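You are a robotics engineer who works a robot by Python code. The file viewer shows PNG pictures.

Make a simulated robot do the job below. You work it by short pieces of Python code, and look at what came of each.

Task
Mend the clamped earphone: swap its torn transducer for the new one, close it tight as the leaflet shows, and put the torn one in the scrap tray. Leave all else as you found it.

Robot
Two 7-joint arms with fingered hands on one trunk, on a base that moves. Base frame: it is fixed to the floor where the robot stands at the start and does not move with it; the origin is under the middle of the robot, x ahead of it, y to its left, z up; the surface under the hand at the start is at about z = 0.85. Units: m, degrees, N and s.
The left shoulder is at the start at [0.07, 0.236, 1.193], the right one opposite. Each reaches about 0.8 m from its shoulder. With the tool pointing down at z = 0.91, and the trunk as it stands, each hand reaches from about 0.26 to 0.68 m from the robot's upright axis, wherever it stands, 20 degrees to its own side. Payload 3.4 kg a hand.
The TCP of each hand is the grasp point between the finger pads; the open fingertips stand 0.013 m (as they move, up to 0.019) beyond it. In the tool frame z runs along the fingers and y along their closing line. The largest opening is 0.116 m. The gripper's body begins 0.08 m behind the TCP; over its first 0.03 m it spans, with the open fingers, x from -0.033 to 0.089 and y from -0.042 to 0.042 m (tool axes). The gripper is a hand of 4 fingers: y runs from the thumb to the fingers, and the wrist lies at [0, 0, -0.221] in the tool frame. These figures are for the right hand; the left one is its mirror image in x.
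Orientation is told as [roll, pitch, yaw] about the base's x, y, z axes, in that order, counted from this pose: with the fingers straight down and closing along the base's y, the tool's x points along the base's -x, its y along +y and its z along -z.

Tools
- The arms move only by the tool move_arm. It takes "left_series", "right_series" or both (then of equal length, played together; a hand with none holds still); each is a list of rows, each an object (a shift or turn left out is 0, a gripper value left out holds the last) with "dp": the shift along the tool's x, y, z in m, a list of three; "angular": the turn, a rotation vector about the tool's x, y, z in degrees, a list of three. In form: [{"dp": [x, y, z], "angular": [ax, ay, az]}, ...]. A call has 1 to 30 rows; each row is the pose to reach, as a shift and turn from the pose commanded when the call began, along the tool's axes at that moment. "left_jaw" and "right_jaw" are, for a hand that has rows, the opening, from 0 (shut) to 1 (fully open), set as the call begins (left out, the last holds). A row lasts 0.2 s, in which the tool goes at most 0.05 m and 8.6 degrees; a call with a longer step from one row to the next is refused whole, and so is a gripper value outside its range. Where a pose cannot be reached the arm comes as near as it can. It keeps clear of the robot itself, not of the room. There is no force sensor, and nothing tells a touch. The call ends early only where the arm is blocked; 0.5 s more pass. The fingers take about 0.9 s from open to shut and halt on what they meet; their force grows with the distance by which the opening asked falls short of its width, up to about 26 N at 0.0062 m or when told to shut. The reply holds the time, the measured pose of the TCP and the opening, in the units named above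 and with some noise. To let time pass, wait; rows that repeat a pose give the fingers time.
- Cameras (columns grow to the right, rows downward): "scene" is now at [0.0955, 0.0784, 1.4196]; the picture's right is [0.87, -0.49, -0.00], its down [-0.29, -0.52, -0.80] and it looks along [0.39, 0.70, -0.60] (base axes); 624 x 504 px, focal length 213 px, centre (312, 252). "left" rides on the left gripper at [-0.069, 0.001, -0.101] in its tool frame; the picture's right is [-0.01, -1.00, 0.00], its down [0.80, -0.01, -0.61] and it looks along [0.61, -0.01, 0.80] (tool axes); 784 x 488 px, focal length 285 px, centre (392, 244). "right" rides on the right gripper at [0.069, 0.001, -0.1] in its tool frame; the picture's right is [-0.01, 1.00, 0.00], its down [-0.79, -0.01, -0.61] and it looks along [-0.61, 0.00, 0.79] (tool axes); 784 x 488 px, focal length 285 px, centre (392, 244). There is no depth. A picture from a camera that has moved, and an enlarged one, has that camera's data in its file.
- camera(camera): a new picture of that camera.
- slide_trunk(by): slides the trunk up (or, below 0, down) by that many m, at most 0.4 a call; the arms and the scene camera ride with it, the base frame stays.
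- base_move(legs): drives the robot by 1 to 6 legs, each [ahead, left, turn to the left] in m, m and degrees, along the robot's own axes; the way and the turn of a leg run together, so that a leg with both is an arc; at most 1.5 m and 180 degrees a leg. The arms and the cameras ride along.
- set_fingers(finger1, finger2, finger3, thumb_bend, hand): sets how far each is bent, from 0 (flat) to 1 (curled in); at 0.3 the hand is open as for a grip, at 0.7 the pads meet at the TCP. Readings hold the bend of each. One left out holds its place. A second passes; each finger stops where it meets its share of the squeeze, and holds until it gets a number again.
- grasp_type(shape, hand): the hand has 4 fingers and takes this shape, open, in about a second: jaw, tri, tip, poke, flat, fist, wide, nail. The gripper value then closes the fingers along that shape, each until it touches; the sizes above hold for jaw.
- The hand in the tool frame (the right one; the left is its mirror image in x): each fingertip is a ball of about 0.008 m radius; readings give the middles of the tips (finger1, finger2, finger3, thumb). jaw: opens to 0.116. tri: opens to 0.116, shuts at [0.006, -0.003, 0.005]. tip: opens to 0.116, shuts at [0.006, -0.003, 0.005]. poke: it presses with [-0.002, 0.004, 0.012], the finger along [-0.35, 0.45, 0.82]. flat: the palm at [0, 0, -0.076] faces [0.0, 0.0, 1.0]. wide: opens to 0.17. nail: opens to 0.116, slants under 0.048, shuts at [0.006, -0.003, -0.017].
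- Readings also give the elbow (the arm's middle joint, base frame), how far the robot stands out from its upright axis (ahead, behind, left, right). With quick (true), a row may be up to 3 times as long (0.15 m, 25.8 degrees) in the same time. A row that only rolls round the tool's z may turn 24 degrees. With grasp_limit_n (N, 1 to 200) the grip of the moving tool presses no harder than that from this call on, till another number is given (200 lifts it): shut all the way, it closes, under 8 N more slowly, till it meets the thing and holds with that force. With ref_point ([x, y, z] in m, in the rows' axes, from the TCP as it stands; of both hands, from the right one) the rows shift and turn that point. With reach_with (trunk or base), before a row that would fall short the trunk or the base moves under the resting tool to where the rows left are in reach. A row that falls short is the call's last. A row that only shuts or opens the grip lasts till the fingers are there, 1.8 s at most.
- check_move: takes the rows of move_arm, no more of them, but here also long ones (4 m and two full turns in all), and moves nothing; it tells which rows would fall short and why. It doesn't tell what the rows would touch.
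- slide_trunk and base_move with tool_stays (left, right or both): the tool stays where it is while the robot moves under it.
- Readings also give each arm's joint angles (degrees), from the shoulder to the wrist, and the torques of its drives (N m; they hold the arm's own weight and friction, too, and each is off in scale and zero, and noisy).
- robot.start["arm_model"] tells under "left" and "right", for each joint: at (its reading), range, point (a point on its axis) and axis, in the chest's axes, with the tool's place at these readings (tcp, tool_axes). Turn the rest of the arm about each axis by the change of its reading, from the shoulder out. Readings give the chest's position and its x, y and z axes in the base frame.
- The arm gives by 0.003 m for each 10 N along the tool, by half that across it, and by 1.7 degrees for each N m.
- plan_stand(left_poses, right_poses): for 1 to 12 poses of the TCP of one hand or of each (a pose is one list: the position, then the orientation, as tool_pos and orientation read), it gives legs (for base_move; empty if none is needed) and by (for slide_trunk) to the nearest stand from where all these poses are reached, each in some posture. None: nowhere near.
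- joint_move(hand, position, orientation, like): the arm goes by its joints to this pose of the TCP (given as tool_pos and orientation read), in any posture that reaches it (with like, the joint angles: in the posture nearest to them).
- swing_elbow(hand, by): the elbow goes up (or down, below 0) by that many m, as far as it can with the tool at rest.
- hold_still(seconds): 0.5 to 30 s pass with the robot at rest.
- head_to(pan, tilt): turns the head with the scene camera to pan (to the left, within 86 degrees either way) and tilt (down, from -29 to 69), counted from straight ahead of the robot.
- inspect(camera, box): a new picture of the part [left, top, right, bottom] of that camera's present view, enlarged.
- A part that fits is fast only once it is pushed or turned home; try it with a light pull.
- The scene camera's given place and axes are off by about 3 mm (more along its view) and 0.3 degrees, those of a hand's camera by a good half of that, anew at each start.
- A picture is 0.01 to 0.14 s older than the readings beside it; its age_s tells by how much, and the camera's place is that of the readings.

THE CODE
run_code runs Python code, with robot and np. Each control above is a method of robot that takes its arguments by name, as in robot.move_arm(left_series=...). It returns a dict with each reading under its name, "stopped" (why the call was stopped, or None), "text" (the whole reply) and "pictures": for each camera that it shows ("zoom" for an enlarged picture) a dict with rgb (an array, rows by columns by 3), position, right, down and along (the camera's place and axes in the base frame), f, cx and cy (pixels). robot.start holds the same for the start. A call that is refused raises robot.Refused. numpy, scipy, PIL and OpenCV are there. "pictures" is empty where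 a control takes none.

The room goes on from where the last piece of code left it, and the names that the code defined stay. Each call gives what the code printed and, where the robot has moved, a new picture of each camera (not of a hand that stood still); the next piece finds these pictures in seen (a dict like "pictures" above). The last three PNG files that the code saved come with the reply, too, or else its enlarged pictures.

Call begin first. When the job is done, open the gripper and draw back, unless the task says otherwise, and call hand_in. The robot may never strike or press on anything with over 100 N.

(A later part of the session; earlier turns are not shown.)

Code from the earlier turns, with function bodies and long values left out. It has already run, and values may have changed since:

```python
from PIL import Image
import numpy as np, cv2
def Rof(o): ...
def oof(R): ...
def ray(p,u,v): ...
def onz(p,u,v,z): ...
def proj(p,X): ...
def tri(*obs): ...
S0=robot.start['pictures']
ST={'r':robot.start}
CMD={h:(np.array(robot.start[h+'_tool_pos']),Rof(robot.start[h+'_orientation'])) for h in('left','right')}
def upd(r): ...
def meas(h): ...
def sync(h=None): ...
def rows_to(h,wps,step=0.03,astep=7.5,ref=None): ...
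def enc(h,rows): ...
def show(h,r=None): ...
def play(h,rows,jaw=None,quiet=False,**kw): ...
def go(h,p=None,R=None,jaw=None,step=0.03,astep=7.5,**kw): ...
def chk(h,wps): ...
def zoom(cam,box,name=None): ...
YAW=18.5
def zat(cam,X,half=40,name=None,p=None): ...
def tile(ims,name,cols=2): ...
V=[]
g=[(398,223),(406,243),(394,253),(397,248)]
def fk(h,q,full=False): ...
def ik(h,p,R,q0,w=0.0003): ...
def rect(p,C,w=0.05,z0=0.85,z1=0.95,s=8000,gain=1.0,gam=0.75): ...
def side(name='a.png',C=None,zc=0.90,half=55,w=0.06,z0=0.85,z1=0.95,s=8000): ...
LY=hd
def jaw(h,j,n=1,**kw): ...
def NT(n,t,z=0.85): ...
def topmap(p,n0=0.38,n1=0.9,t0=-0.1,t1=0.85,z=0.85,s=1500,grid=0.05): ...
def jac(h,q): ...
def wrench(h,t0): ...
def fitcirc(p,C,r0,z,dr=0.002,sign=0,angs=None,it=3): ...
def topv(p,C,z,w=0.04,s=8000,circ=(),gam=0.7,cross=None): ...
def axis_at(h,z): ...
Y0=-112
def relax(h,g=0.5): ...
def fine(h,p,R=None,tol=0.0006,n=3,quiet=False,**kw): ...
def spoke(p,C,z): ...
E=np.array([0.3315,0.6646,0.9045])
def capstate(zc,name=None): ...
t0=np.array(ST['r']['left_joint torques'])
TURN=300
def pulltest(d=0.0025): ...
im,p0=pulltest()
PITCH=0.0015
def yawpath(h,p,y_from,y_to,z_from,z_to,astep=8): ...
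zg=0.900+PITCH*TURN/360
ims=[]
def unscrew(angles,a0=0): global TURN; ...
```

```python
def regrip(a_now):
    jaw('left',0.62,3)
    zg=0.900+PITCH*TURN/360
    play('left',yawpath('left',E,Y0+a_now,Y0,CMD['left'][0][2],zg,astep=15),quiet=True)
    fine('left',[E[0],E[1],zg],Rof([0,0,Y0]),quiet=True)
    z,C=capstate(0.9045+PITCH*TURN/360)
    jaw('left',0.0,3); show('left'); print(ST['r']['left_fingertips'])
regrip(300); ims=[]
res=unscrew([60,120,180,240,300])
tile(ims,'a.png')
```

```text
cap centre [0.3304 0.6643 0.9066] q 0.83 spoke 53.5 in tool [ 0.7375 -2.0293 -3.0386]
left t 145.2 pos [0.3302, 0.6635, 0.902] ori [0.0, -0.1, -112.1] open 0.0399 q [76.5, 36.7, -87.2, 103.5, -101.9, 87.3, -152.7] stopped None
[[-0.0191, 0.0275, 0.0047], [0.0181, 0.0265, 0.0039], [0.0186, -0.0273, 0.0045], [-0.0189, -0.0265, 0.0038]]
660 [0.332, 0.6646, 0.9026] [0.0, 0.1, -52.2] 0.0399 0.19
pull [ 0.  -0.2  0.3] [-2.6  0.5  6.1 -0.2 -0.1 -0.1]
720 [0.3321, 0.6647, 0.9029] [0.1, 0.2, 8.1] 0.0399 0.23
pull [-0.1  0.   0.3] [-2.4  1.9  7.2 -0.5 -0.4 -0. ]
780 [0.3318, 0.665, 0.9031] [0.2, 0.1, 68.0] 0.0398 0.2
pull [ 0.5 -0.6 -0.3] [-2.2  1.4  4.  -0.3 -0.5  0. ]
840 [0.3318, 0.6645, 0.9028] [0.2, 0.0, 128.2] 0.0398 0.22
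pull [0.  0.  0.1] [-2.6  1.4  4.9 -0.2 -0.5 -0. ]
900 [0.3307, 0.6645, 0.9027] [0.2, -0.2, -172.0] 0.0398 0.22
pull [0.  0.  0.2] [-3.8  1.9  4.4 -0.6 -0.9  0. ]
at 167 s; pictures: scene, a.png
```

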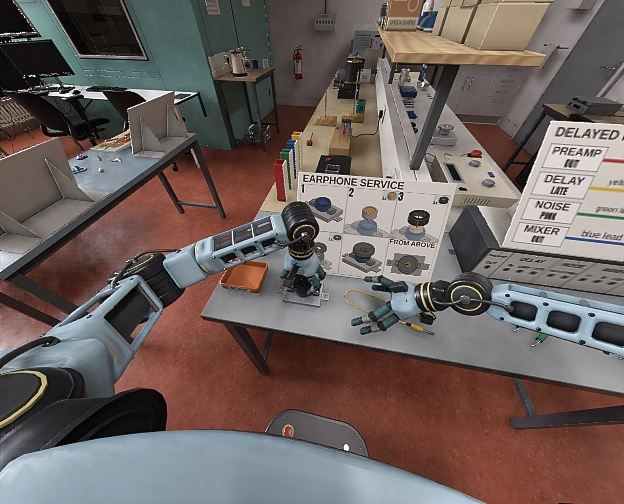

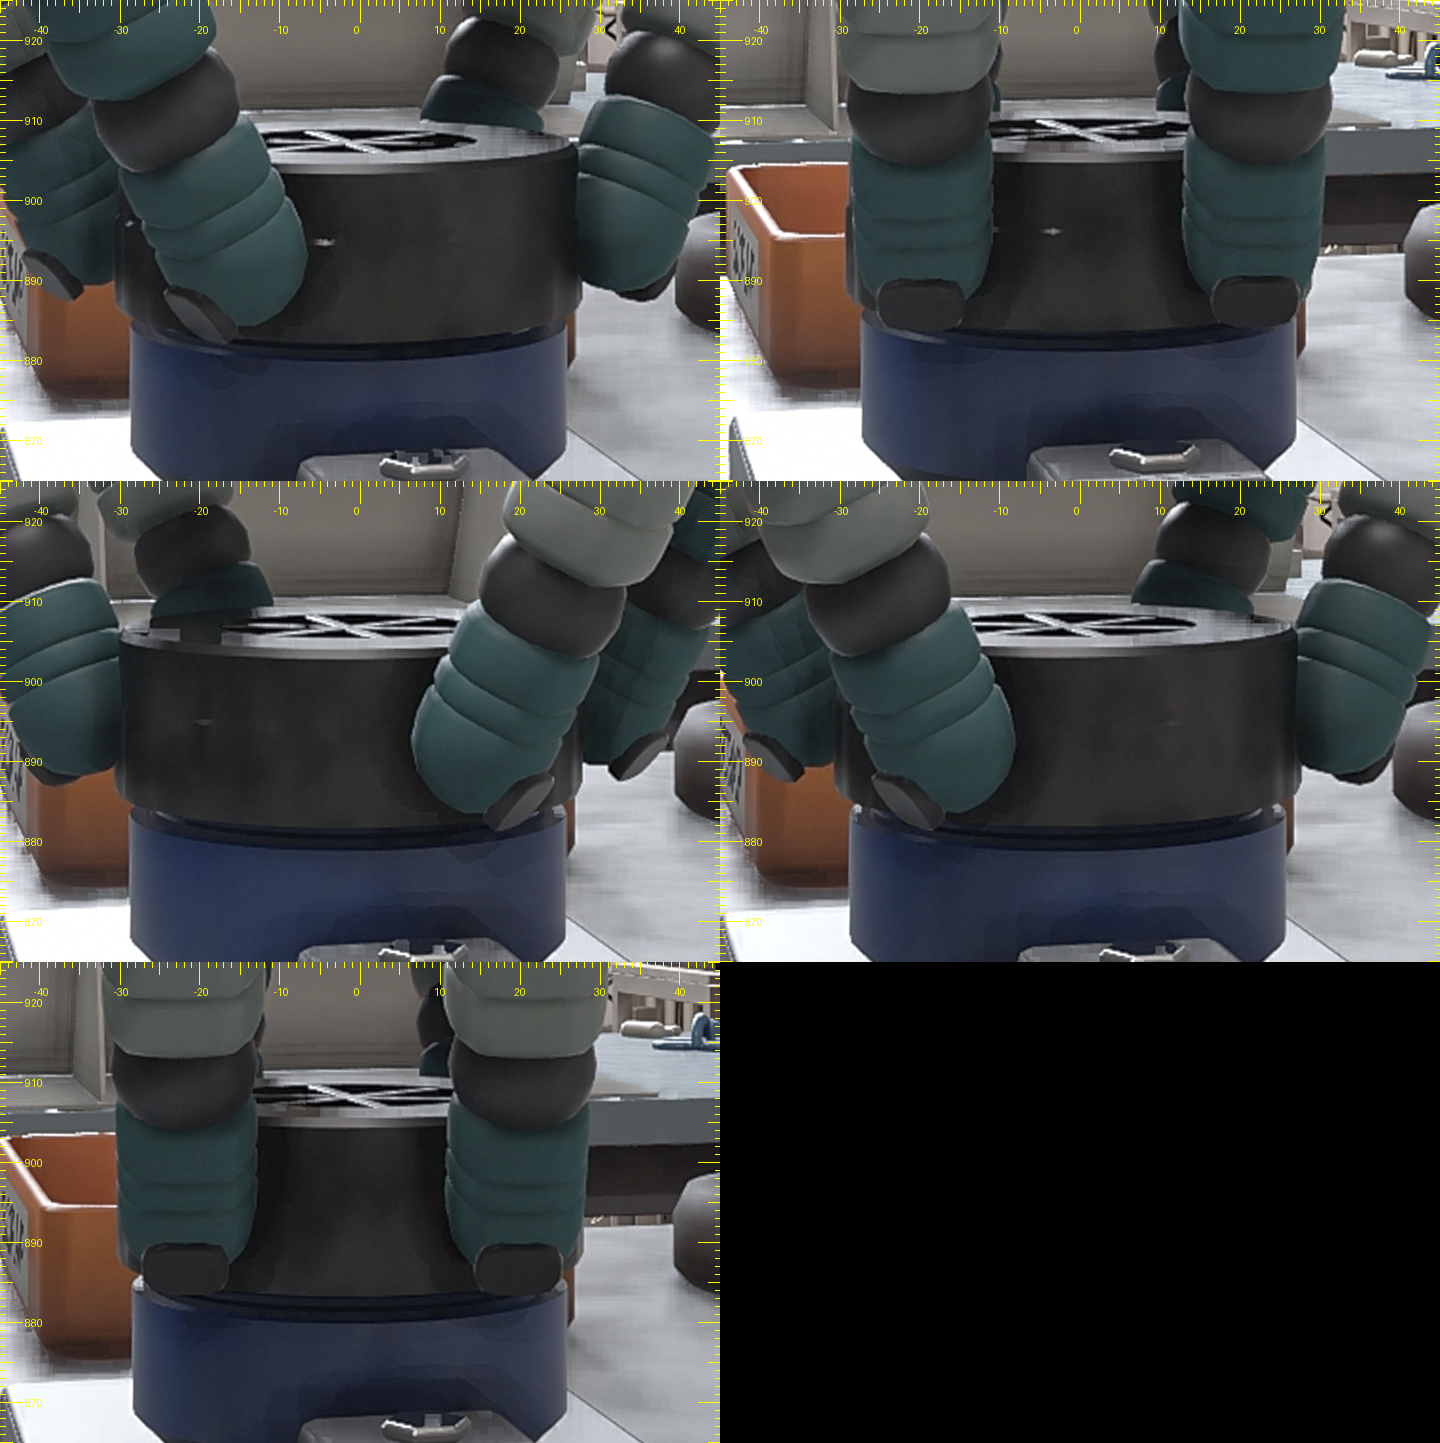

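```python
regrip(300); ims=[]
res=unscrew([60,120,180,240,300])
tile(ims[-2:],'a.png')
```

```text
cap centre [0.3304 0.6658 0.909 ] q 0.89 spoke 54.0 in tool [ 1.41   -0.3732 -4.8486]
left t 177.3 pos [0.3301, 0.6645, 0.9038] ori [0.0, 0.0, -112.1] open 0.04 q [76.4, 36.9, -86.7, 103.6, -101.8, 87.7, -152.7] stopped None
[[-0.0188, 0.0274, 0.0041], [0.0187, 0.0279, 0.0045], [0.019, -0.0272, 0.0038], [-0.0188, -0.0271, 0.0035]]
960 [0.3302, 0.6643, 0.904] [0.2, 0.1, -51.9] 0.04 0.2
pull [0.  0.1 0.1] [ 2.1  3.1  5.7 -0.   0.4 -0.1]
1020 [0.3304, 0.6644, 0.9043] [0.0, 0.3, 7.7] 0.04 0.2
pull [-0.1  0.1  0.2] [-0.6  1.   8.7 -0.3 -0.5  0.1]
1080 [0.3307, 0.6646, 0.9047] [0.1, 0.1, 68.3] 0.0395 0.19
pull [ 1.  -1.8  0.4] [-6.1  1.1  7.6 -0.3 -0.9 -0. ]
1140 [0.3327, 0.6641, 0.9054] [0.2, -0.1, 127.7] 0.0398 0.16
pull [-1.4 -0.8  3.3] [ 1.1  1.  -0.1  0.1  0.5 -0. ]
FREE
at 195 s; pictures: scene, left, a.png
```

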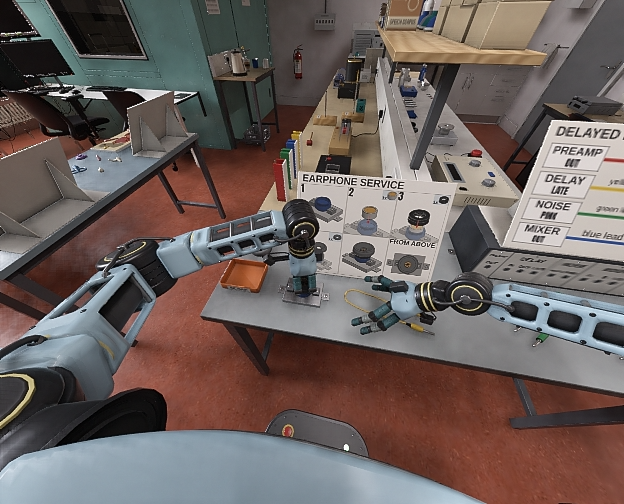

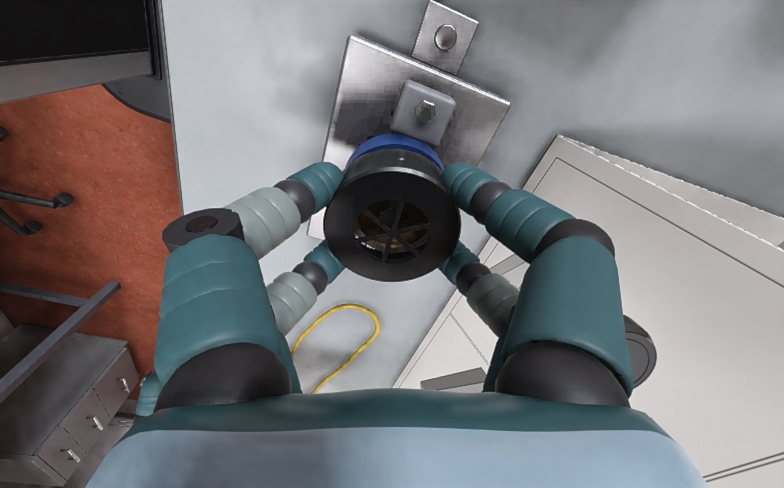

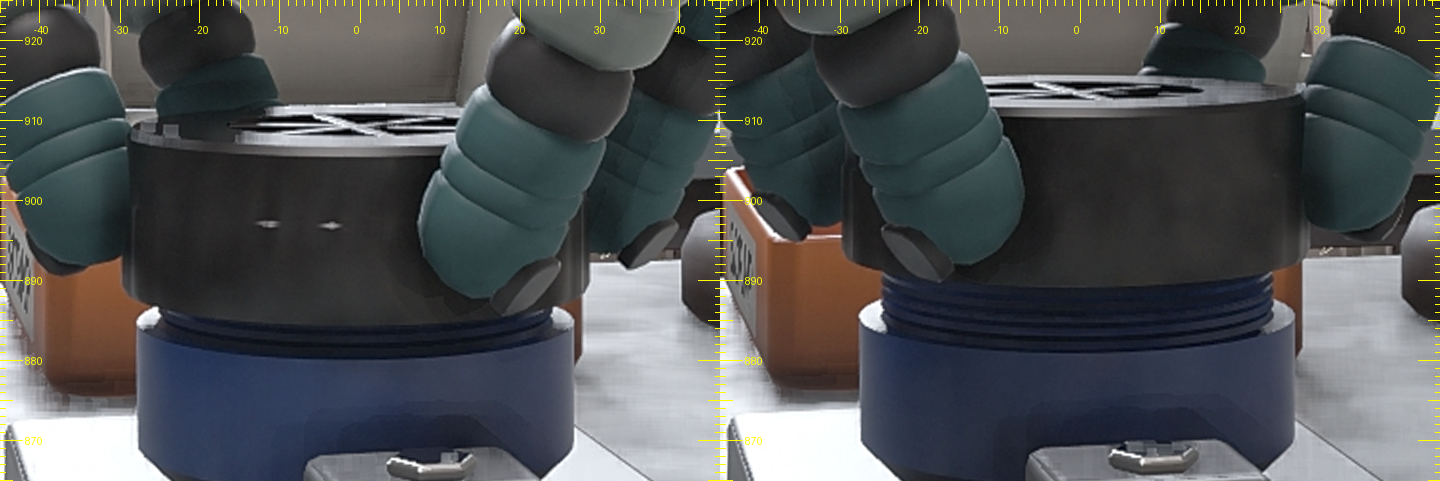

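```python
P=CMD['left'][0].copy()
go('left',P+[0,0,0.012],step=0.004,quiet=True)
i1=side(None,w=0.045,z0=0.865,z1=0.945)
go('left',P+[0,0,0.04],step=0.008)
i2=side(None,w=0.045,z0=0.865,z1=0.945)
tile([i1,i2],'a.png')
```

```text
left t 198.0 pos [0.3325, 0.664, 0.9486] ori [0.2, -0.1, 127.7] open 0.0398 q [66.8, 34.3, -67.7, 105.0, -106.5, 102.7, 85.5] stopped None
at 198 s; pictures: scene, left, a.png
```

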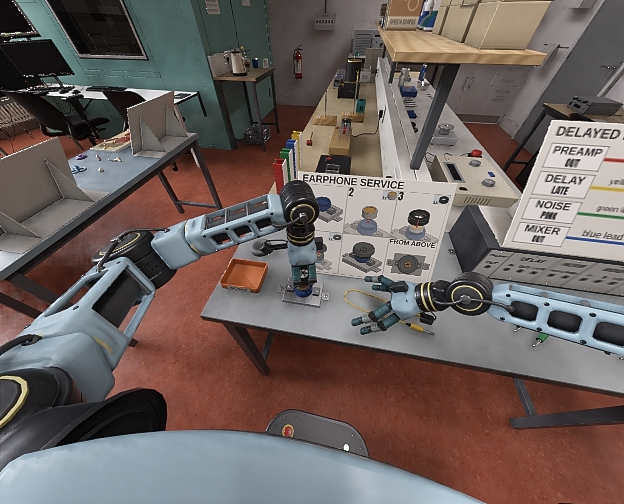

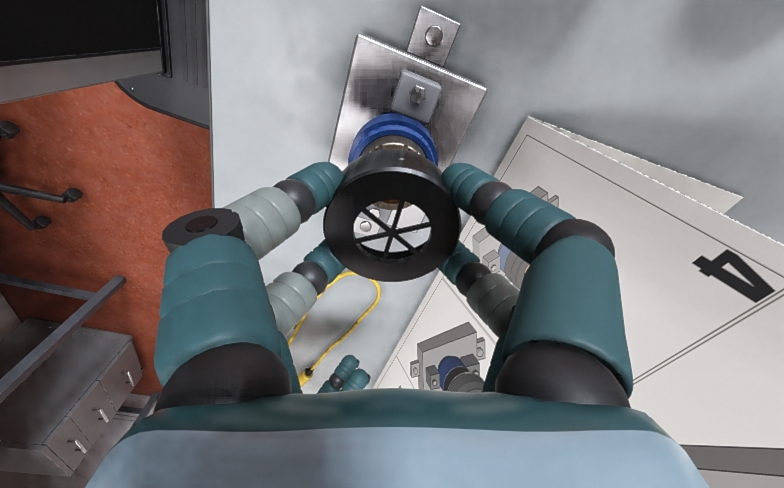

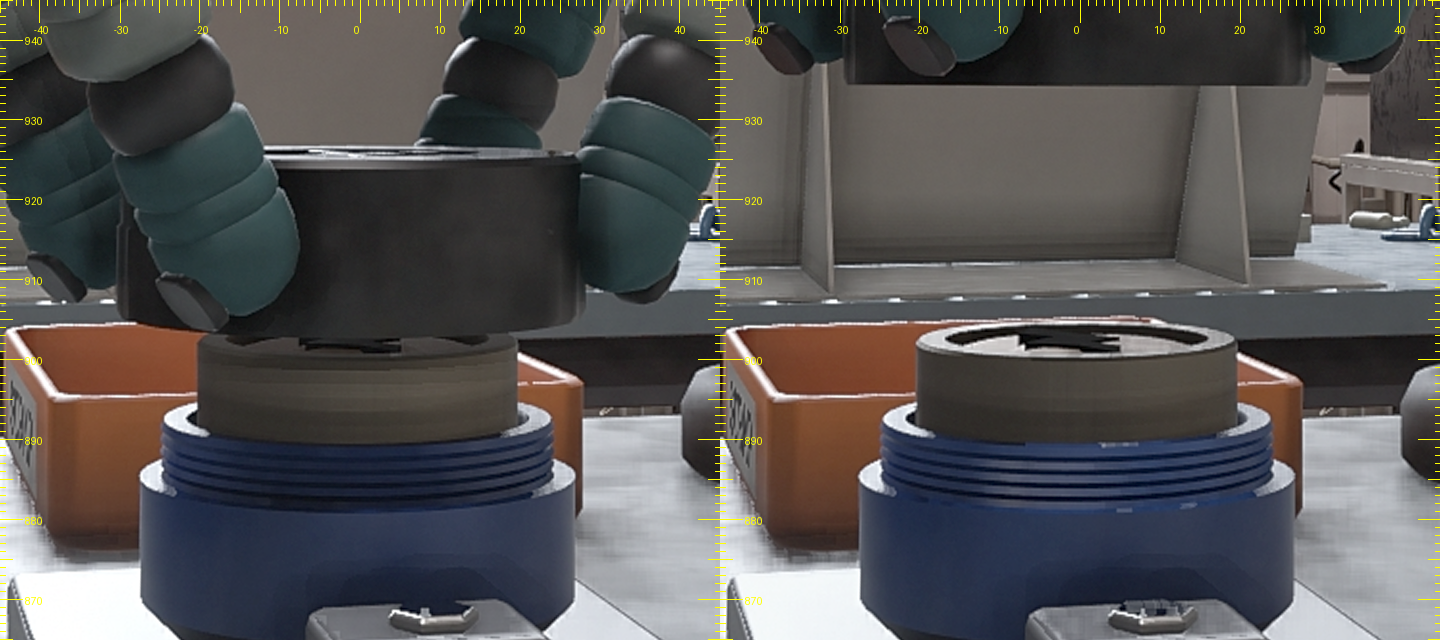

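```python
KP=NT(0.459,0.635,0.0); KR=Rof([0,0,YAW])
print(chk('left',[(KP+[0,0,0.95],KR),(KP+[0,0,0.866],KR)]))
play('left',rows_to('left',[(KP+[0,0,0.95],KR),(KP+[0,0,0.89],KR)],step=0.02))
fine('left',KP+[0,0,0.874],KR)
t0=np.array(ST['r']['left_joint torques'])
for zz in (0.870,0.867,0.8655,0.864,0.8628,0.8616):
    r=go('left',KP+[0,0,zz],quiet=True); w=wrench('left',t0); print(zz,r['left_tool_pos'],r['left_opening'],w.round(1))
    if w[2]<-3.5: break
zat('scene',KP+[0,0,0.87],25,'b.png');
```

```text
every row is in reach
left fingertips at the last pose, as now bent (base frame): [[0.243, 0.779, 0.863], [0.207, 0.767, 0.863], [0.224, 0.716, 0.863], [0.26, 0.728, 0.863]]
left t 203.1 pos [0.2343, 0.7488, 0.8904] ori [-0.1, 0.1, 18.7] open 0.0398 q [58.7, 62.8, -72.8, 124.4, -107.6, 88.6, -29.0] stopped None
left t 206.5 pos [0.2342, 0.7484, 0.8747] ori [0.3, -0.1, 18.6] open 0.0399 q [57.3, 62.3, -74.0, 123.8, -110.0, 87.2, -29.0] stopped None
0.87 [0.2338, 0.7479, 0.8717] 0.0399 [-4.   0.9 -0.2 -0.1 -0.9  0.1]
0.867 [0.2333, 0.748, 0.8691] 0.0399 [-1.2 -0.1 -1.4  0.2 -0.3  0.1]
0.8655 [0.2322, 0.7492, 0.8661] 0.0399 [-4.9  1.6  0.6 -0.3 -1.1  0.1]
0.864 [0.233, 0.7495, 0.8648] 0.0399 [-3.5  1.  -0.3 -0.1 -0.8 -0. ]
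0.8628 [0.233, 0.7493, 0.8645] 0.0399 [-4.2  1.4 -4.5 -0.4 -1.   0. ]
at 211 s; pictures: scene, left, b.png
```

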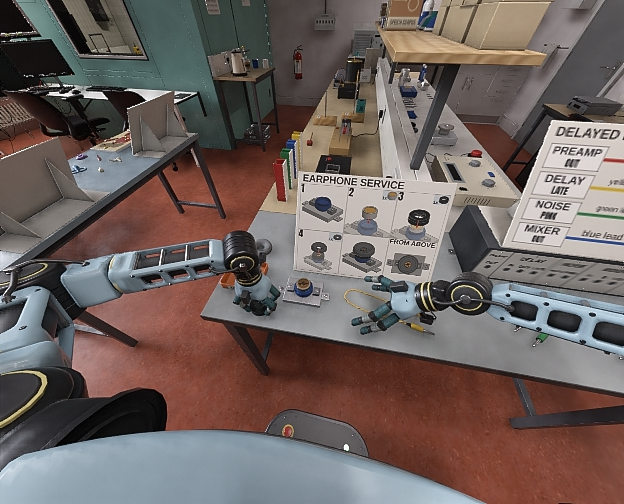

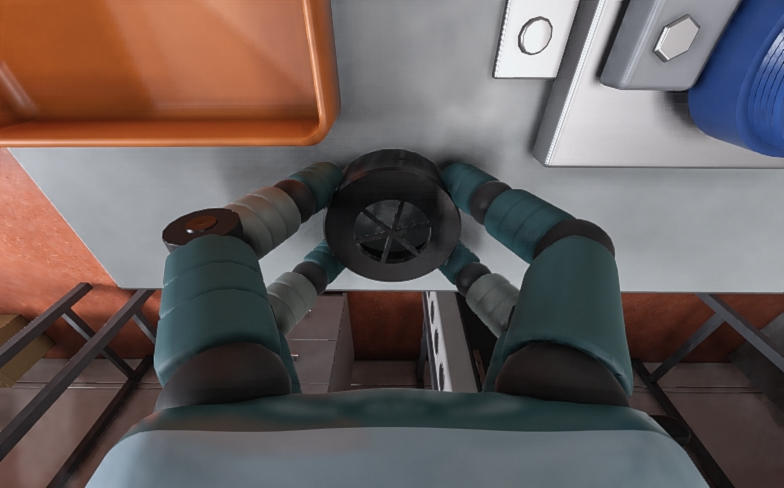

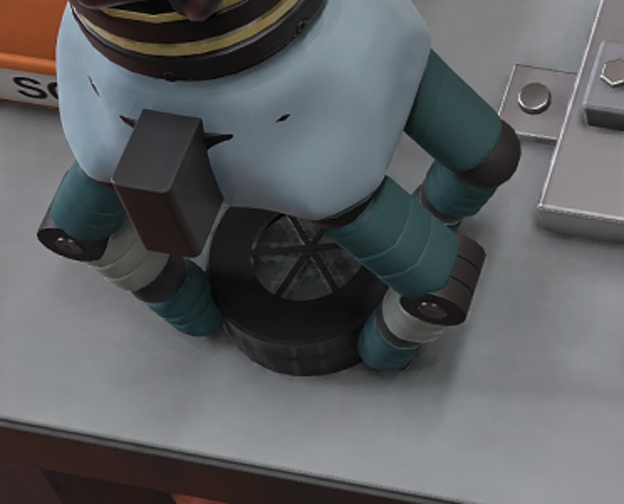

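```python
CAP_put=meas('left'); 
jaw('left',0.55,3)
go('left',KP+[0,0,0.95],step=0.02)
fine('left',[E[0],E[1],0.945],Rof([0,0,LY]))
ims=[];ims2=[]
for sh in ('tri','tip','nail'):
    r=upd(robot.grasp_type(shape=sh,hand='left'))
    for j in (0.45,0.32):
        r=jaw('left',j,3); print(sh,j,r['left_opening'],r['left_bend'],r['left_fingertips'],r['left_tool_pos'])
    ims.append(side(None,zc=0.96,half=70,w=0.06,z0=0.91,z1=1.01,s=5000))
    ims2.append(cv2.resize(robot.camera(camera='left')['pictures']['left']['rgb'][60:420,120:660],(600,400)))
tile(ims+ims2,'a.png',3)
```

```text
left t 213.9 pos [0.2326, 0.7475, 0.949] ori [0.2, -0.2, 18.6] open 0.0636 q [66.1, 63.7, -69.4, 127.7, -99.2, 95.5, -27.1] stopped None
left t 218.1 pos [0.3315, 0.6644, 0.9453] ori [-0.1, -0.2, 96.7] open 0.0636 q [67.5, 34.6, -69.3, 105.2, -106.5, 101.7, 54.8] stopped None
tri 0.45 0.051 [0.52, 0.52, 0.52, 0.53] [[-0.0191, 0.0331, 0.0045], [0.0192, 0.0343, 0.0054], [0.0193, -0.0346, 0.0051], [-0.0198, -0.0336, 0.0045]] [0.3315, 0.6645, 0.9452]
tri 0.32 0.035 [0.58, 0.58, 0.58, 0.58] [[-0.019, 0.0262, 0.0047], [0.0185, 0.0262, 0.0049], [0.0189, -0.0259, 0.0055], [-0.0191, -0.0262, 0.005]] [0.3315, 0.6645, 0.9451]
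tip 0.45 0.0519 [0.52, 0.52, 0.52, 0.52] [[-0.0192, 0.0335, 0.0043], [0.0185, 0.034, 0.0033], [0.0185, -0.0345, 0.0046], [-0.0188, -0.0334, 0.005]] [0.3315, 0.6645, 0.9451]
tip 0.32 0.036 [0.58, 0.58, 0.58, 0.57] [[-0.0184, 0.0269, 0.0052], [0.0192, 0.026, 0.0042], [0.0188, -0.0259, 0.0043], [-0.0196, -0.027, 0.0055]] [0.3315, 0.6645, 0.9451]
nail 0.45 0.0526 [0.55, 0.55, 0.55, 0.48] [[-0.0189, 0.0322, -0.0105], [0.0186, 0.0322, -0.011], [0.0193, -0.0324, -0.0106], [-0.0184, -0.0317, -0.0109]] [0.3315, 0.6645, 0.9451]
nail 0.32 0.0365 [0.61, 0.61, 0.61, 0.48] [[-0.0196, 0.0249, -0.0157], [0.0188, 0.0248, -0.0174], [0.019, -0.0251, -0.0175], [-0.0185, -0.0255, -0.0169]] [0.3315, 0.6645, 0.9452]
at 232 s; pictures: scene, left, a.png
```

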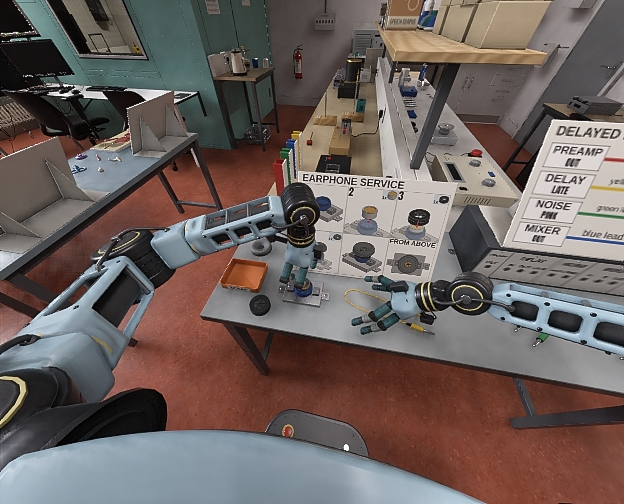

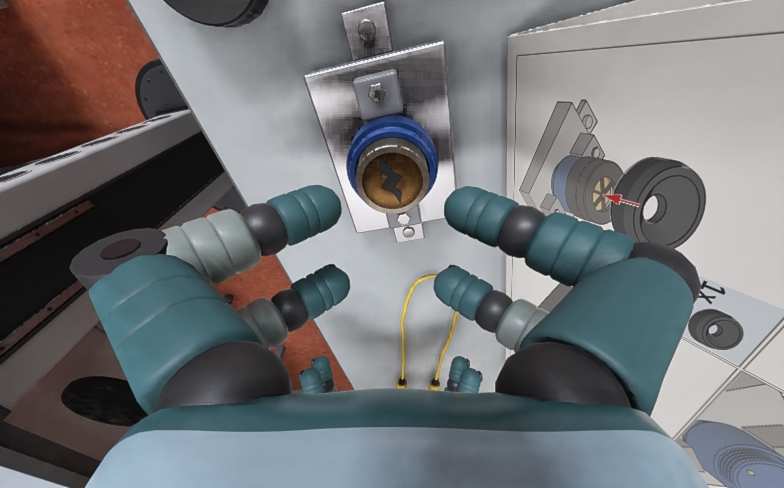

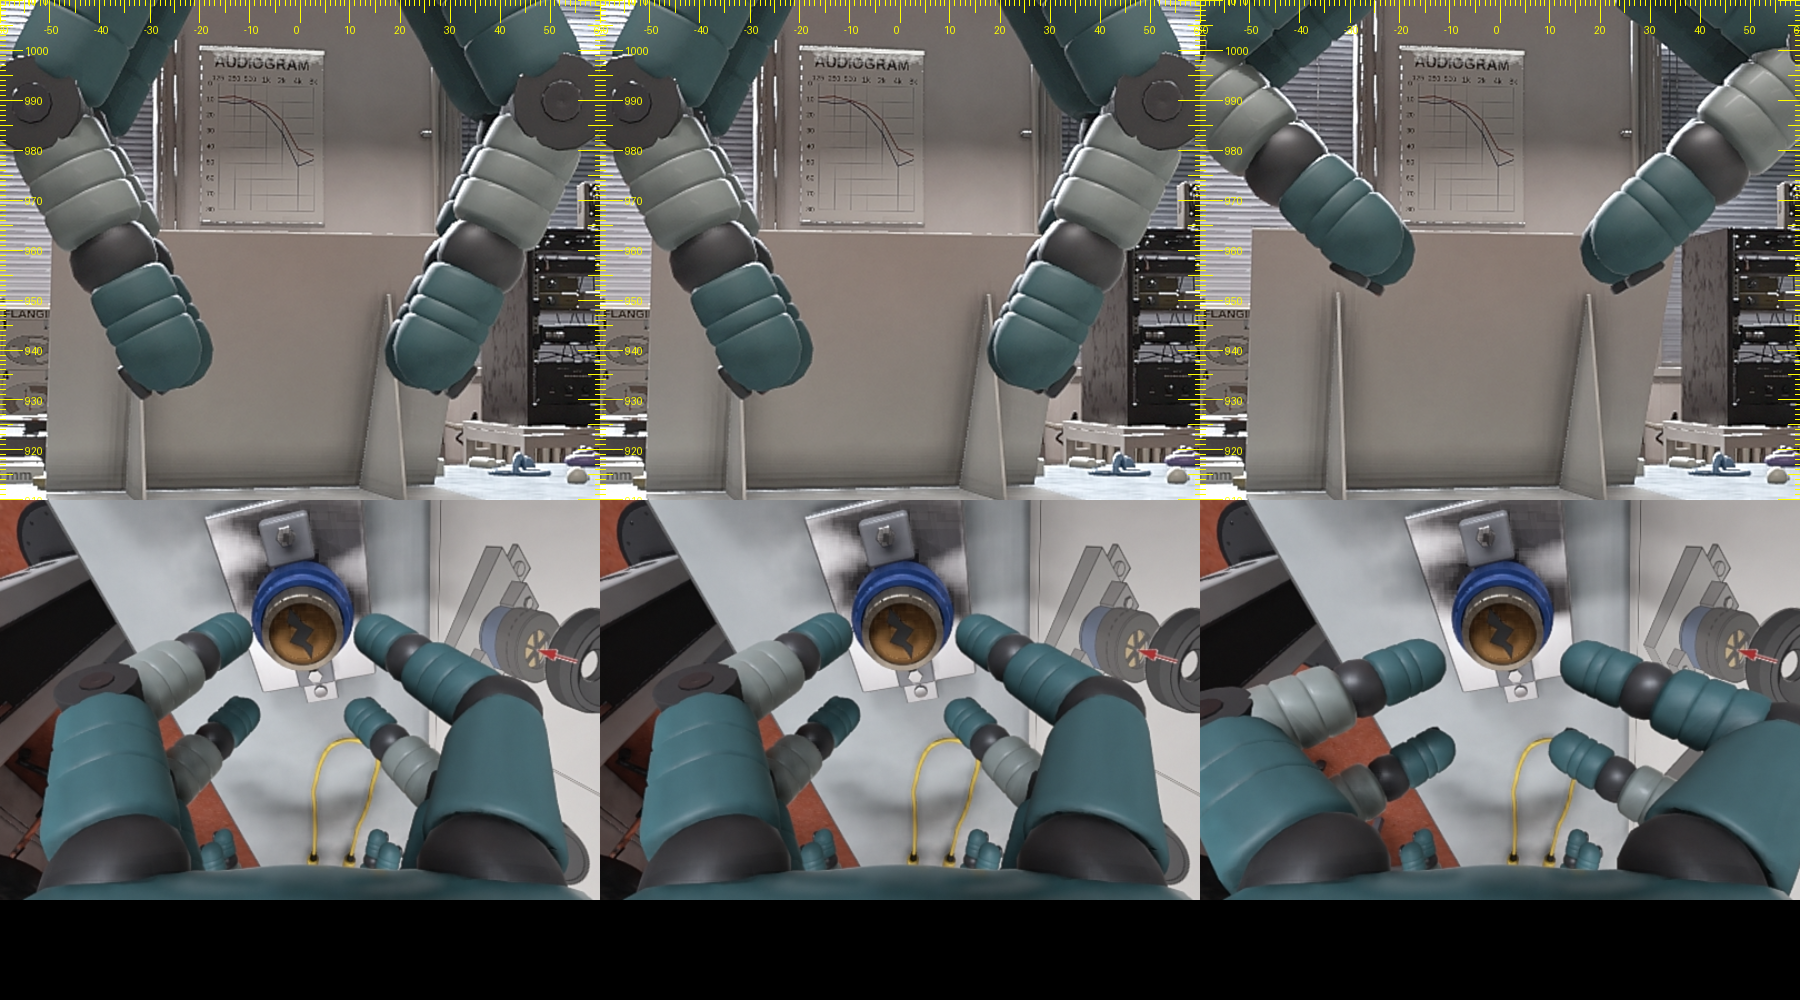

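```python
upd(robot.grasp_type(shape='jaw',hand='left')); jaw('left',0.31,3)
fine('left',[E[0],E[1],0.925],Rof([0,0,LY]))
ZT=0.9015
z=zat('left',[E[0],E[1],ZT],60)
c1=fitcirc(z,E,0.0165,ZT); c2=fitcirc(z,E,0.0198,ZT,dr=0.0012); c3=fitcirc(z,E,0.0215,0.8915,dr=0.0012,angs=np.arange(LY-70,LY+70,2)); print(c1,c2,c3,axis_at('left',ZT))
tile([topv(z,E,ZT,w=0.035,s=10000,circ=[c1[:2],c2[:2]],cross=axis_at('left',ZT)),z['rgb']],'a.png')
side('b.png',w=0.045,z0=0.875,z1=0.94,half=41,zc=0.905,s=10000);
```

```text
left t 236.2 pos [0.3317, 0.6644, 0.925] ori [-0.2, -0.2, 96.7] open 0.0361 q [65.7, 34.8, -70.7, 104.6, -108.5, 99.4, 54.2] stopped None
(array([0.332 , 0.6663, 0.9015]), np.float64(0.01628274424476029), 1.0) (array([0.3321, 0.6662, 0.9015]), np.float64(0.019402477930468506), 0.5916666666666667) (array([0.332 , 0.6662, 0.8915]), np.float64(0.02117359255962618), 0.9571428571428572) [0.3318 0.6645 0.9015]
at 236 s; pictures: scene, left, a.png, b.png
```

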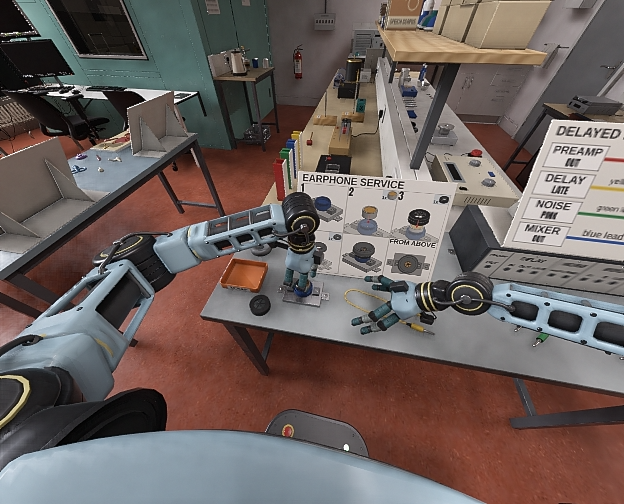

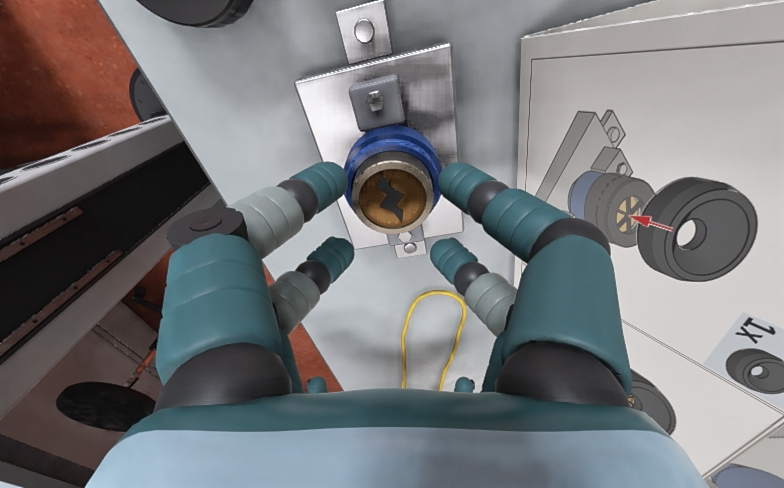

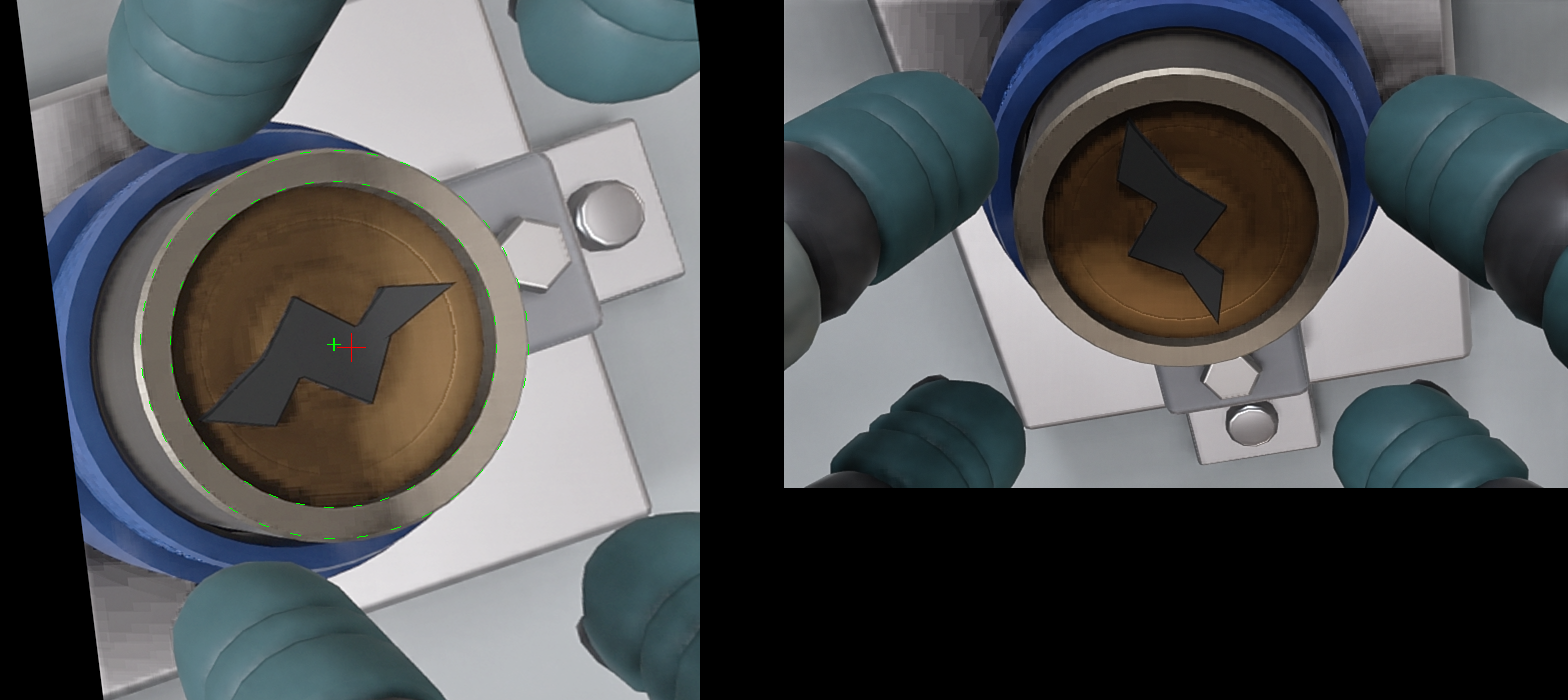

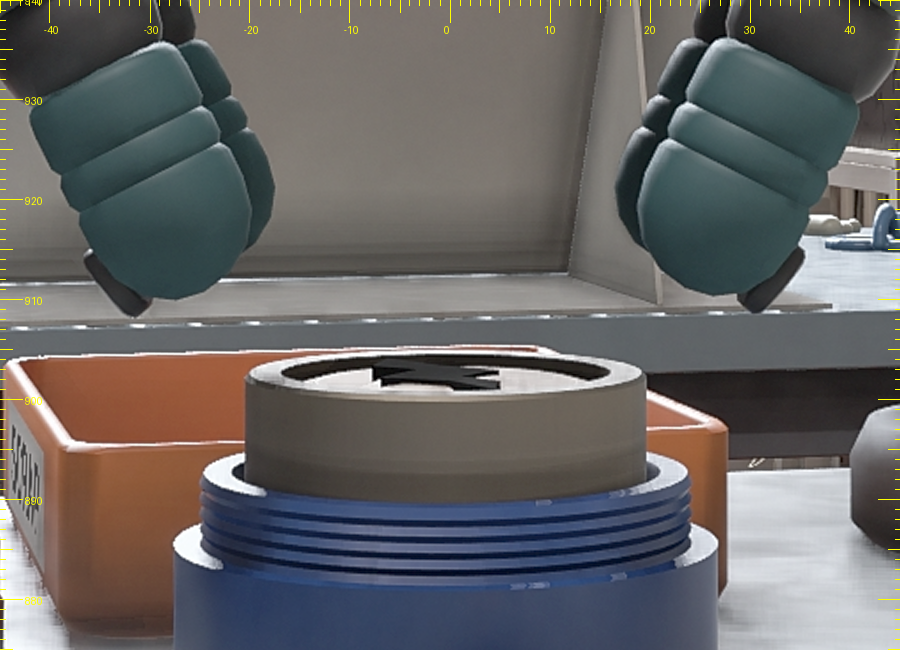

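```python
G=np.array([0.3319,0.6658,0.9045])
go('left',G+[0,0,0.008],step=0.006,quiet=True)
r=go('left',G,step=0.004)
def tstate(h,C,zc,half=65,r0=0.0163):
    z=zat(h,[C[0],C[1],zc],half); c=fitcirc(z,C,r0,zc)
    p,R=meas(h); print('ring',c[0],'r %.4f q %.2f'%c[1:],'in tool',R.T@(c[0]-p)*1000)
    return z,c[0]
z,C=tstate('left',G,0.9022)
side('b.png',w=0.045,z0=0.875,z1=0.94,half=41,zc=0.905,s=10000);
```

```text
left t 238.3 pos [0.3322, 0.6654, 0.9036] ori [0.0, -0.2, 96.2] open 0.0361 q [64.1, 34.6, -72.1, 103.1, -110.3, 97.0, 52.7] stopped None
ring [0.3324 0.6655 0.9022] r 0.0164 q 0.97 in tool [-0.0245 -0.2468  1.4001]
at 238 s; pictures: scene, left, b.png
```

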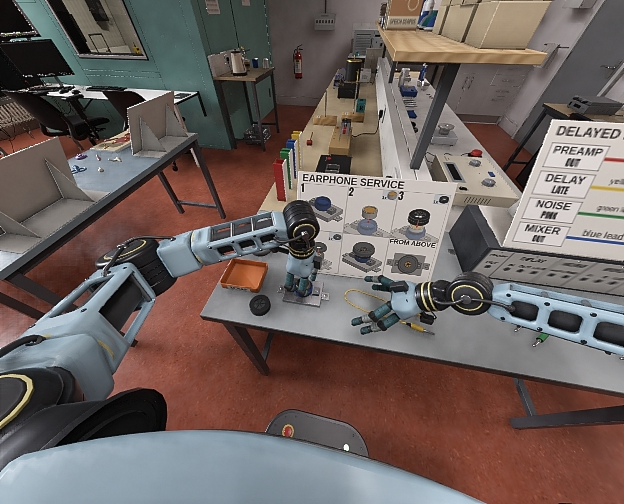

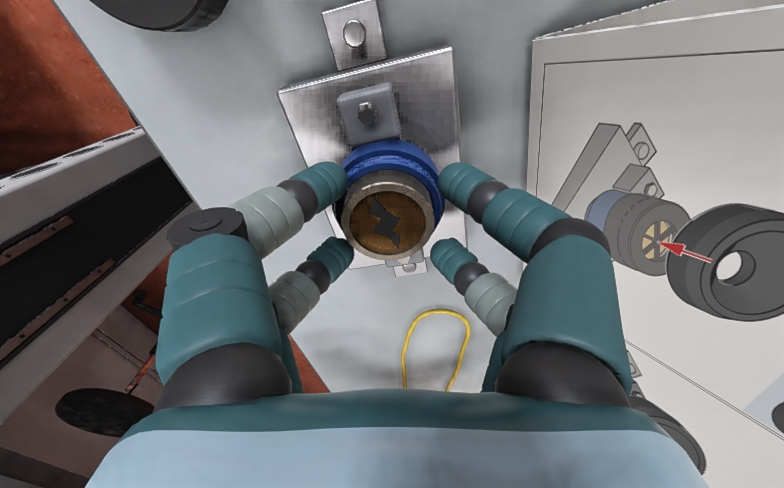

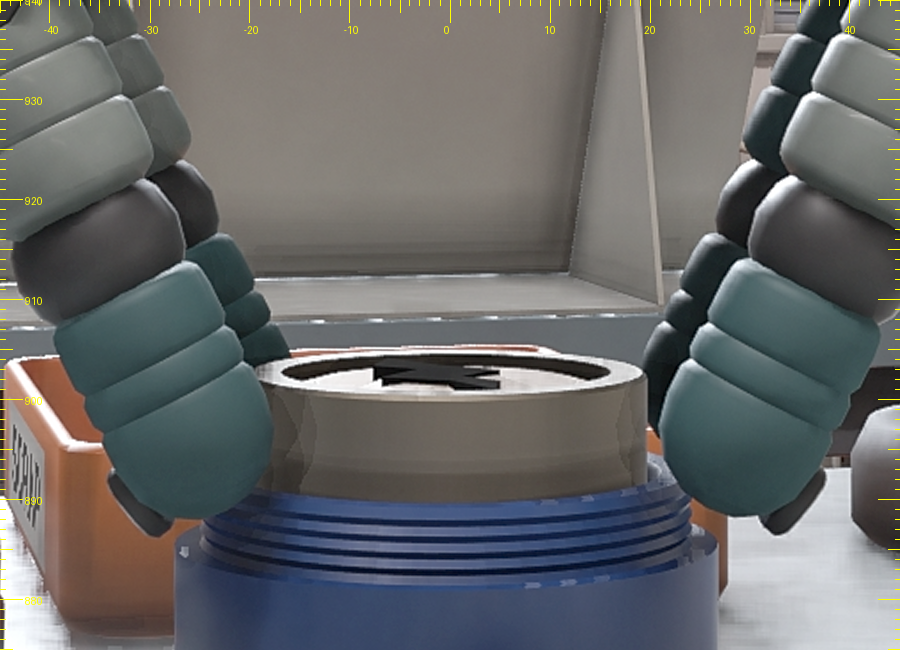

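```python
for i in range(3):
    r=upd(robot.hold_still(seconds=0.7)); show('left'); z,C=tstate('left',G,0.9022)
print(CMD['left'][0],oof(CMD['left'][1]))
```

```text
left t 239.0 pos [0.3322, 0.6656, 0.9036] ori [0.0, -0.2, 96.2] open 0.0361 q [64.1, 34.6, -72.1, 103.1, -110.3, 97.0, 52.7] stopped None
ring [0.3323 0.6654 0.9022] r 0.0164 q 0.96 in tool [ 0.2496 -0.1105  1.3991]
left t 239.7 pos [0.3322, 0.6656, 0.9036] ori [0.0, -0.2, 96.2] open 0.0361 q [64.1, 34.6, -72.1, 103.1, -110.3, 97.0, 52.7] stopped None
ring [0.3324 0.6654 0.9022] r 0.0164 q 0.95 in tool [ 0.2427 -0.2104  1.3992]
left t 240.4 pos [0.3322, 0.6656, 0.9036] ori [0.0, -0.2, 96.2] open 0.0361 q [64.1, 34.6, -72.1, 103.1, -110.3, 97.0, 52.7] stopped None
ring [0.3323 0.6654 0.9022] r 0.0165 q 0.95 in tool [ 0.2386 -0.1033  1.3992]
[0.3319 0.6658 0.9045] [ 0.   0.  96.5]
at 240 s; pictures: scene, 374_zoom.png, 377_zoom.png, 380_zoom.png
```

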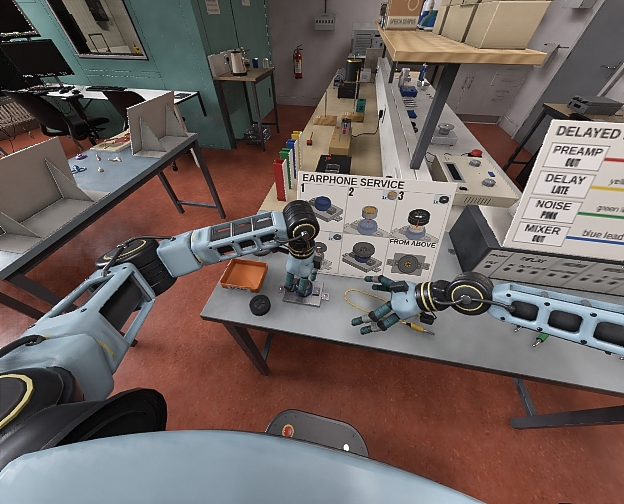

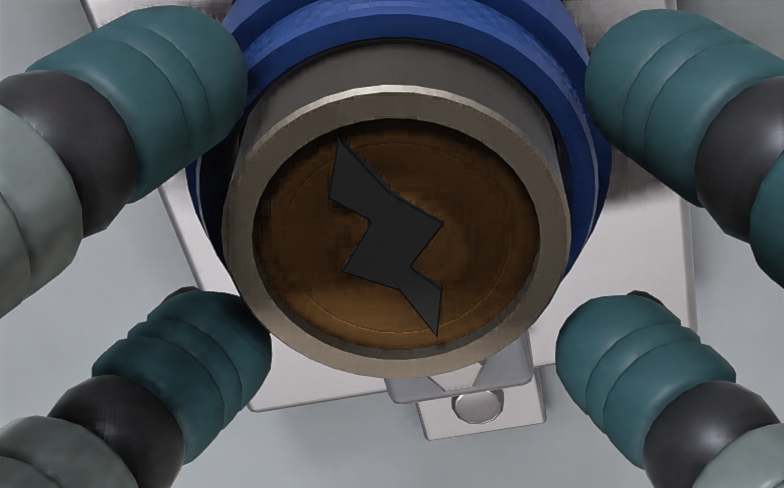

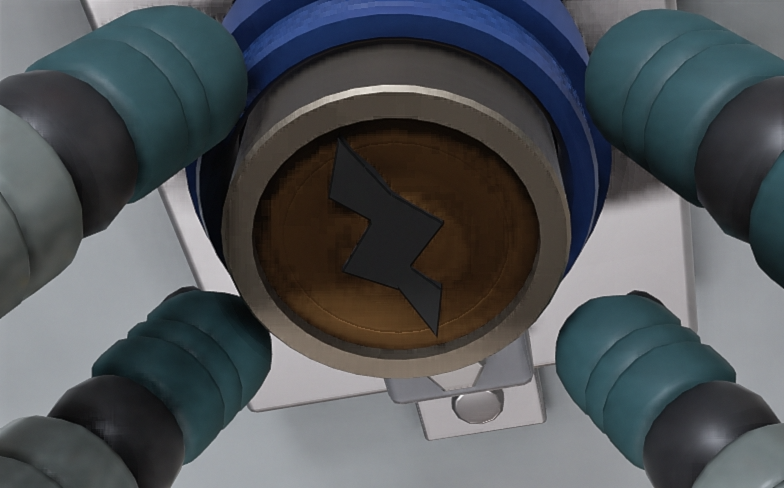

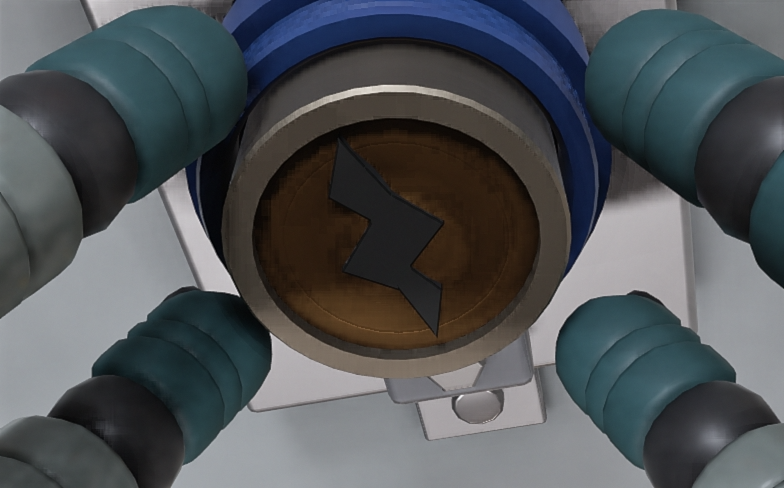

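```python
def camtool(p,pose):
    a,R=pose; return R.T@(p['position']-a),R.T@np.array([p['right'],p['down'],p['along']]).T
L=[(v['full'],v['pose']) for v in V]+[(z,meas('left')),(S0['left'],(np.array(robot.start['left_tool_pos']),Rof(robot.start['left_orientation'])))]
for p,pose in L:
    c,M=camtool(p,pose); print(c*1000,M[:,0],M[:,2])
print({a:b for a,b in z.items() if a!='rgb'})
f=robot.camera(camera='left')['pictures']['left']; print({a:b for a,b in f.items() if a!='rgb'}); print(proj(f,C),proj(f,meas('left')[0]),proj(z,C))
```

```text
[ -69.6152    0.1287 -101.0216] [-0.0098 -1.      0.0017] [ 0.6092 -0.0046  0.793 ]
[ -69.0928   -0.794  -100.8   ] [-0.0083 -1.      0.0005] [ 0.6079 -0.0047  0.794 ]
[ -68.5624    0.758  -101.4   ] [-0.0073 -1.     -0.0017] [ 0.6075 -0.0057  0.7942]
[-66.3038   0.216  -99.5005] [-0.0093 -0.9999 -0.0013] [ 0.6069 -0.0066  0.7948]
[ -68.1043   -1.3251 -100.4629] [-0.009  -1.     -0.0003] [ 0.6075 -0.0056  0.7943]
[ -69.1523    1.9787 -100.742 ] [-0.0076 -1.     -0.0005] [ 0.6052 -0.005   0.7961]
{'position': array([0.3262, 0.7331, 1.0043]), 'right': array([0.9932, 0.1169, 0.0003]), 'down': array([ 0.093 , -0.791 ,  0.6047]), 'along': array([ 0.0709, -0.6006, -0.7964]), 'f': 1069.8, 'cx': 412.6, 'cy': 315.3, 'age_s': 0.032}
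{'position': array([0.3262, 0.7331, 1.0043]), 'right': array([0.9932, 0.1169, 0.0003]), 'down': array([ 0.093 , -0.791 ,  0.6047]), 'along': array([ 0.0709, -0.6006, -0.7964]), 'f': 285.2, 'cx': 392.0, 'cy': 244.0, 'age_s': 0.032}
[387.6753 226.2645] [387.3931 227.6337] [396.3779 248.7734]
at 240 s; pictures: none, as the robot has not moved
```

```python
def mkM(right,along):
    a=np.array(along,float);a/=np.linalg.norm(a);r=np.array(right,float);r-=a*(r@a);r/=np.linalg.norm(r);return np.array([r,np.cross(a,r),a]).T
EXT={'left':[np.array([-0.0687,0.00087,-0.1008]),mkM([-0.0086,-1,-0.0002],[0.607,-0.0054,0.7945])]}
def tp(p,h='left'):
    c,M=EXT[h]; q=dict(p); q['position']=c; q['right'],q['down'],q['along']=M.T; return q
def tzoom(h,zt,half=65,xy=(0,0)):
    c,M=EXT[h]; f=dict(position=c,right=M[:,0],down=M[:,1],along=M[:,2],f=285.2,cx=392,cy=244)
    u,v=proj(f,[xy[0],xy[1],zt]); hx=half*784/488
    return tp(zoom(h,[u-hx,v-half,u+hx,v+half]),h)
def tcirc(h,zt,r0,z=None,xy=(0,0),dr=0.003,**kw):
    z=z or tzoom(h,zt,xy=xy); c,r,q=fitcirc(z,[xy[0],xy[1],zt],r0,zt,dr=dr,**kw); return c,r,q,z
for v,uv in zip(V,g): print(onz(tp(v['z']),*uv,0.0705)*1000)
print('now',tcirc('left',0.002,0.0164,xy=(0,0.002),dr=0.002)[:3])
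go('left',G+[0,0,0.016],step=0.008,quiet=True)
A=[];B=[];ya=LY
for yaw in (LY,LY-60,LY-120,LY-180,LY-120,LY-60,LY,LY+45,LY):
    play('left',yawpath('left',G,ya,yaw,G[2]+0.016,G[2]+0.016,astep=12),quiet=True); ya=yaw
    c,r,q,z=tcirc('left',0.018,0.0164,dr=0.0025); print(round(yaw),c*1000,round(r*1000,2),q)
    Rm=Rof([0,0,yaw]).T[:2,:2]; A.append(np.c_[Rm,np.eye(2)]);B.append(c[:2]*1000)
A=np.vstack(A);B=np.concatenate(B);x=np.linalg.lstsq(A,B,rcond=None)[0];print('world offset, tool bias',x,(A@x-B).round(2))
```

```text
[-0.9141 -1.9454 70.5   ]
[ 0.6867  0.2891 70.5   ]
[-0.789  -0.2767 70.5   ]
[-1.9789  0.0343 70.5   ]
now (array([0.0002, 0.0021, 0.002 ]), np.float64(0.01661390299644326), 0.975)
96 [-0.7158  0.9974 18.    ] 18.06 0.3
36 [ 2.1754 -0.042  18.    ] 16.54 1.0
-24 [ 0.0602 -1.1885 18.    ] 16.47 1.0
-84 [-1.602  -0.9212 18.    ] 16.51 0.9583333333333334
-24 [ 0.1592 -1.6887 18.    ] 16.45 0.9916666666666667
36 [ 1.43   -0.1563 18.    ] 16.49 1.0
96 [-0.5565  1.9326 18.    ] 16.39 0.9916666666666667
142 [-1.126   1.3946 18.    ] 16.47 1.0
96 [ 0.7752  0.9657 18.    ] 16.54 0.9833333333333333
world offset, tool bias [-1.3547 -0.9587 -0.6194 -0.049 ] [ 0.9   0.41 -1.14  0.03  0.18 -0.28  0.18 -0.58  0.08  0.22 -0.39  0.14  0.74 -0.53  0.04  0.15 -0.6   0.44]
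at 254 s; pictures: scene, left, 398_zoom.png, 400_zoom.png, 402_zoom.png
```

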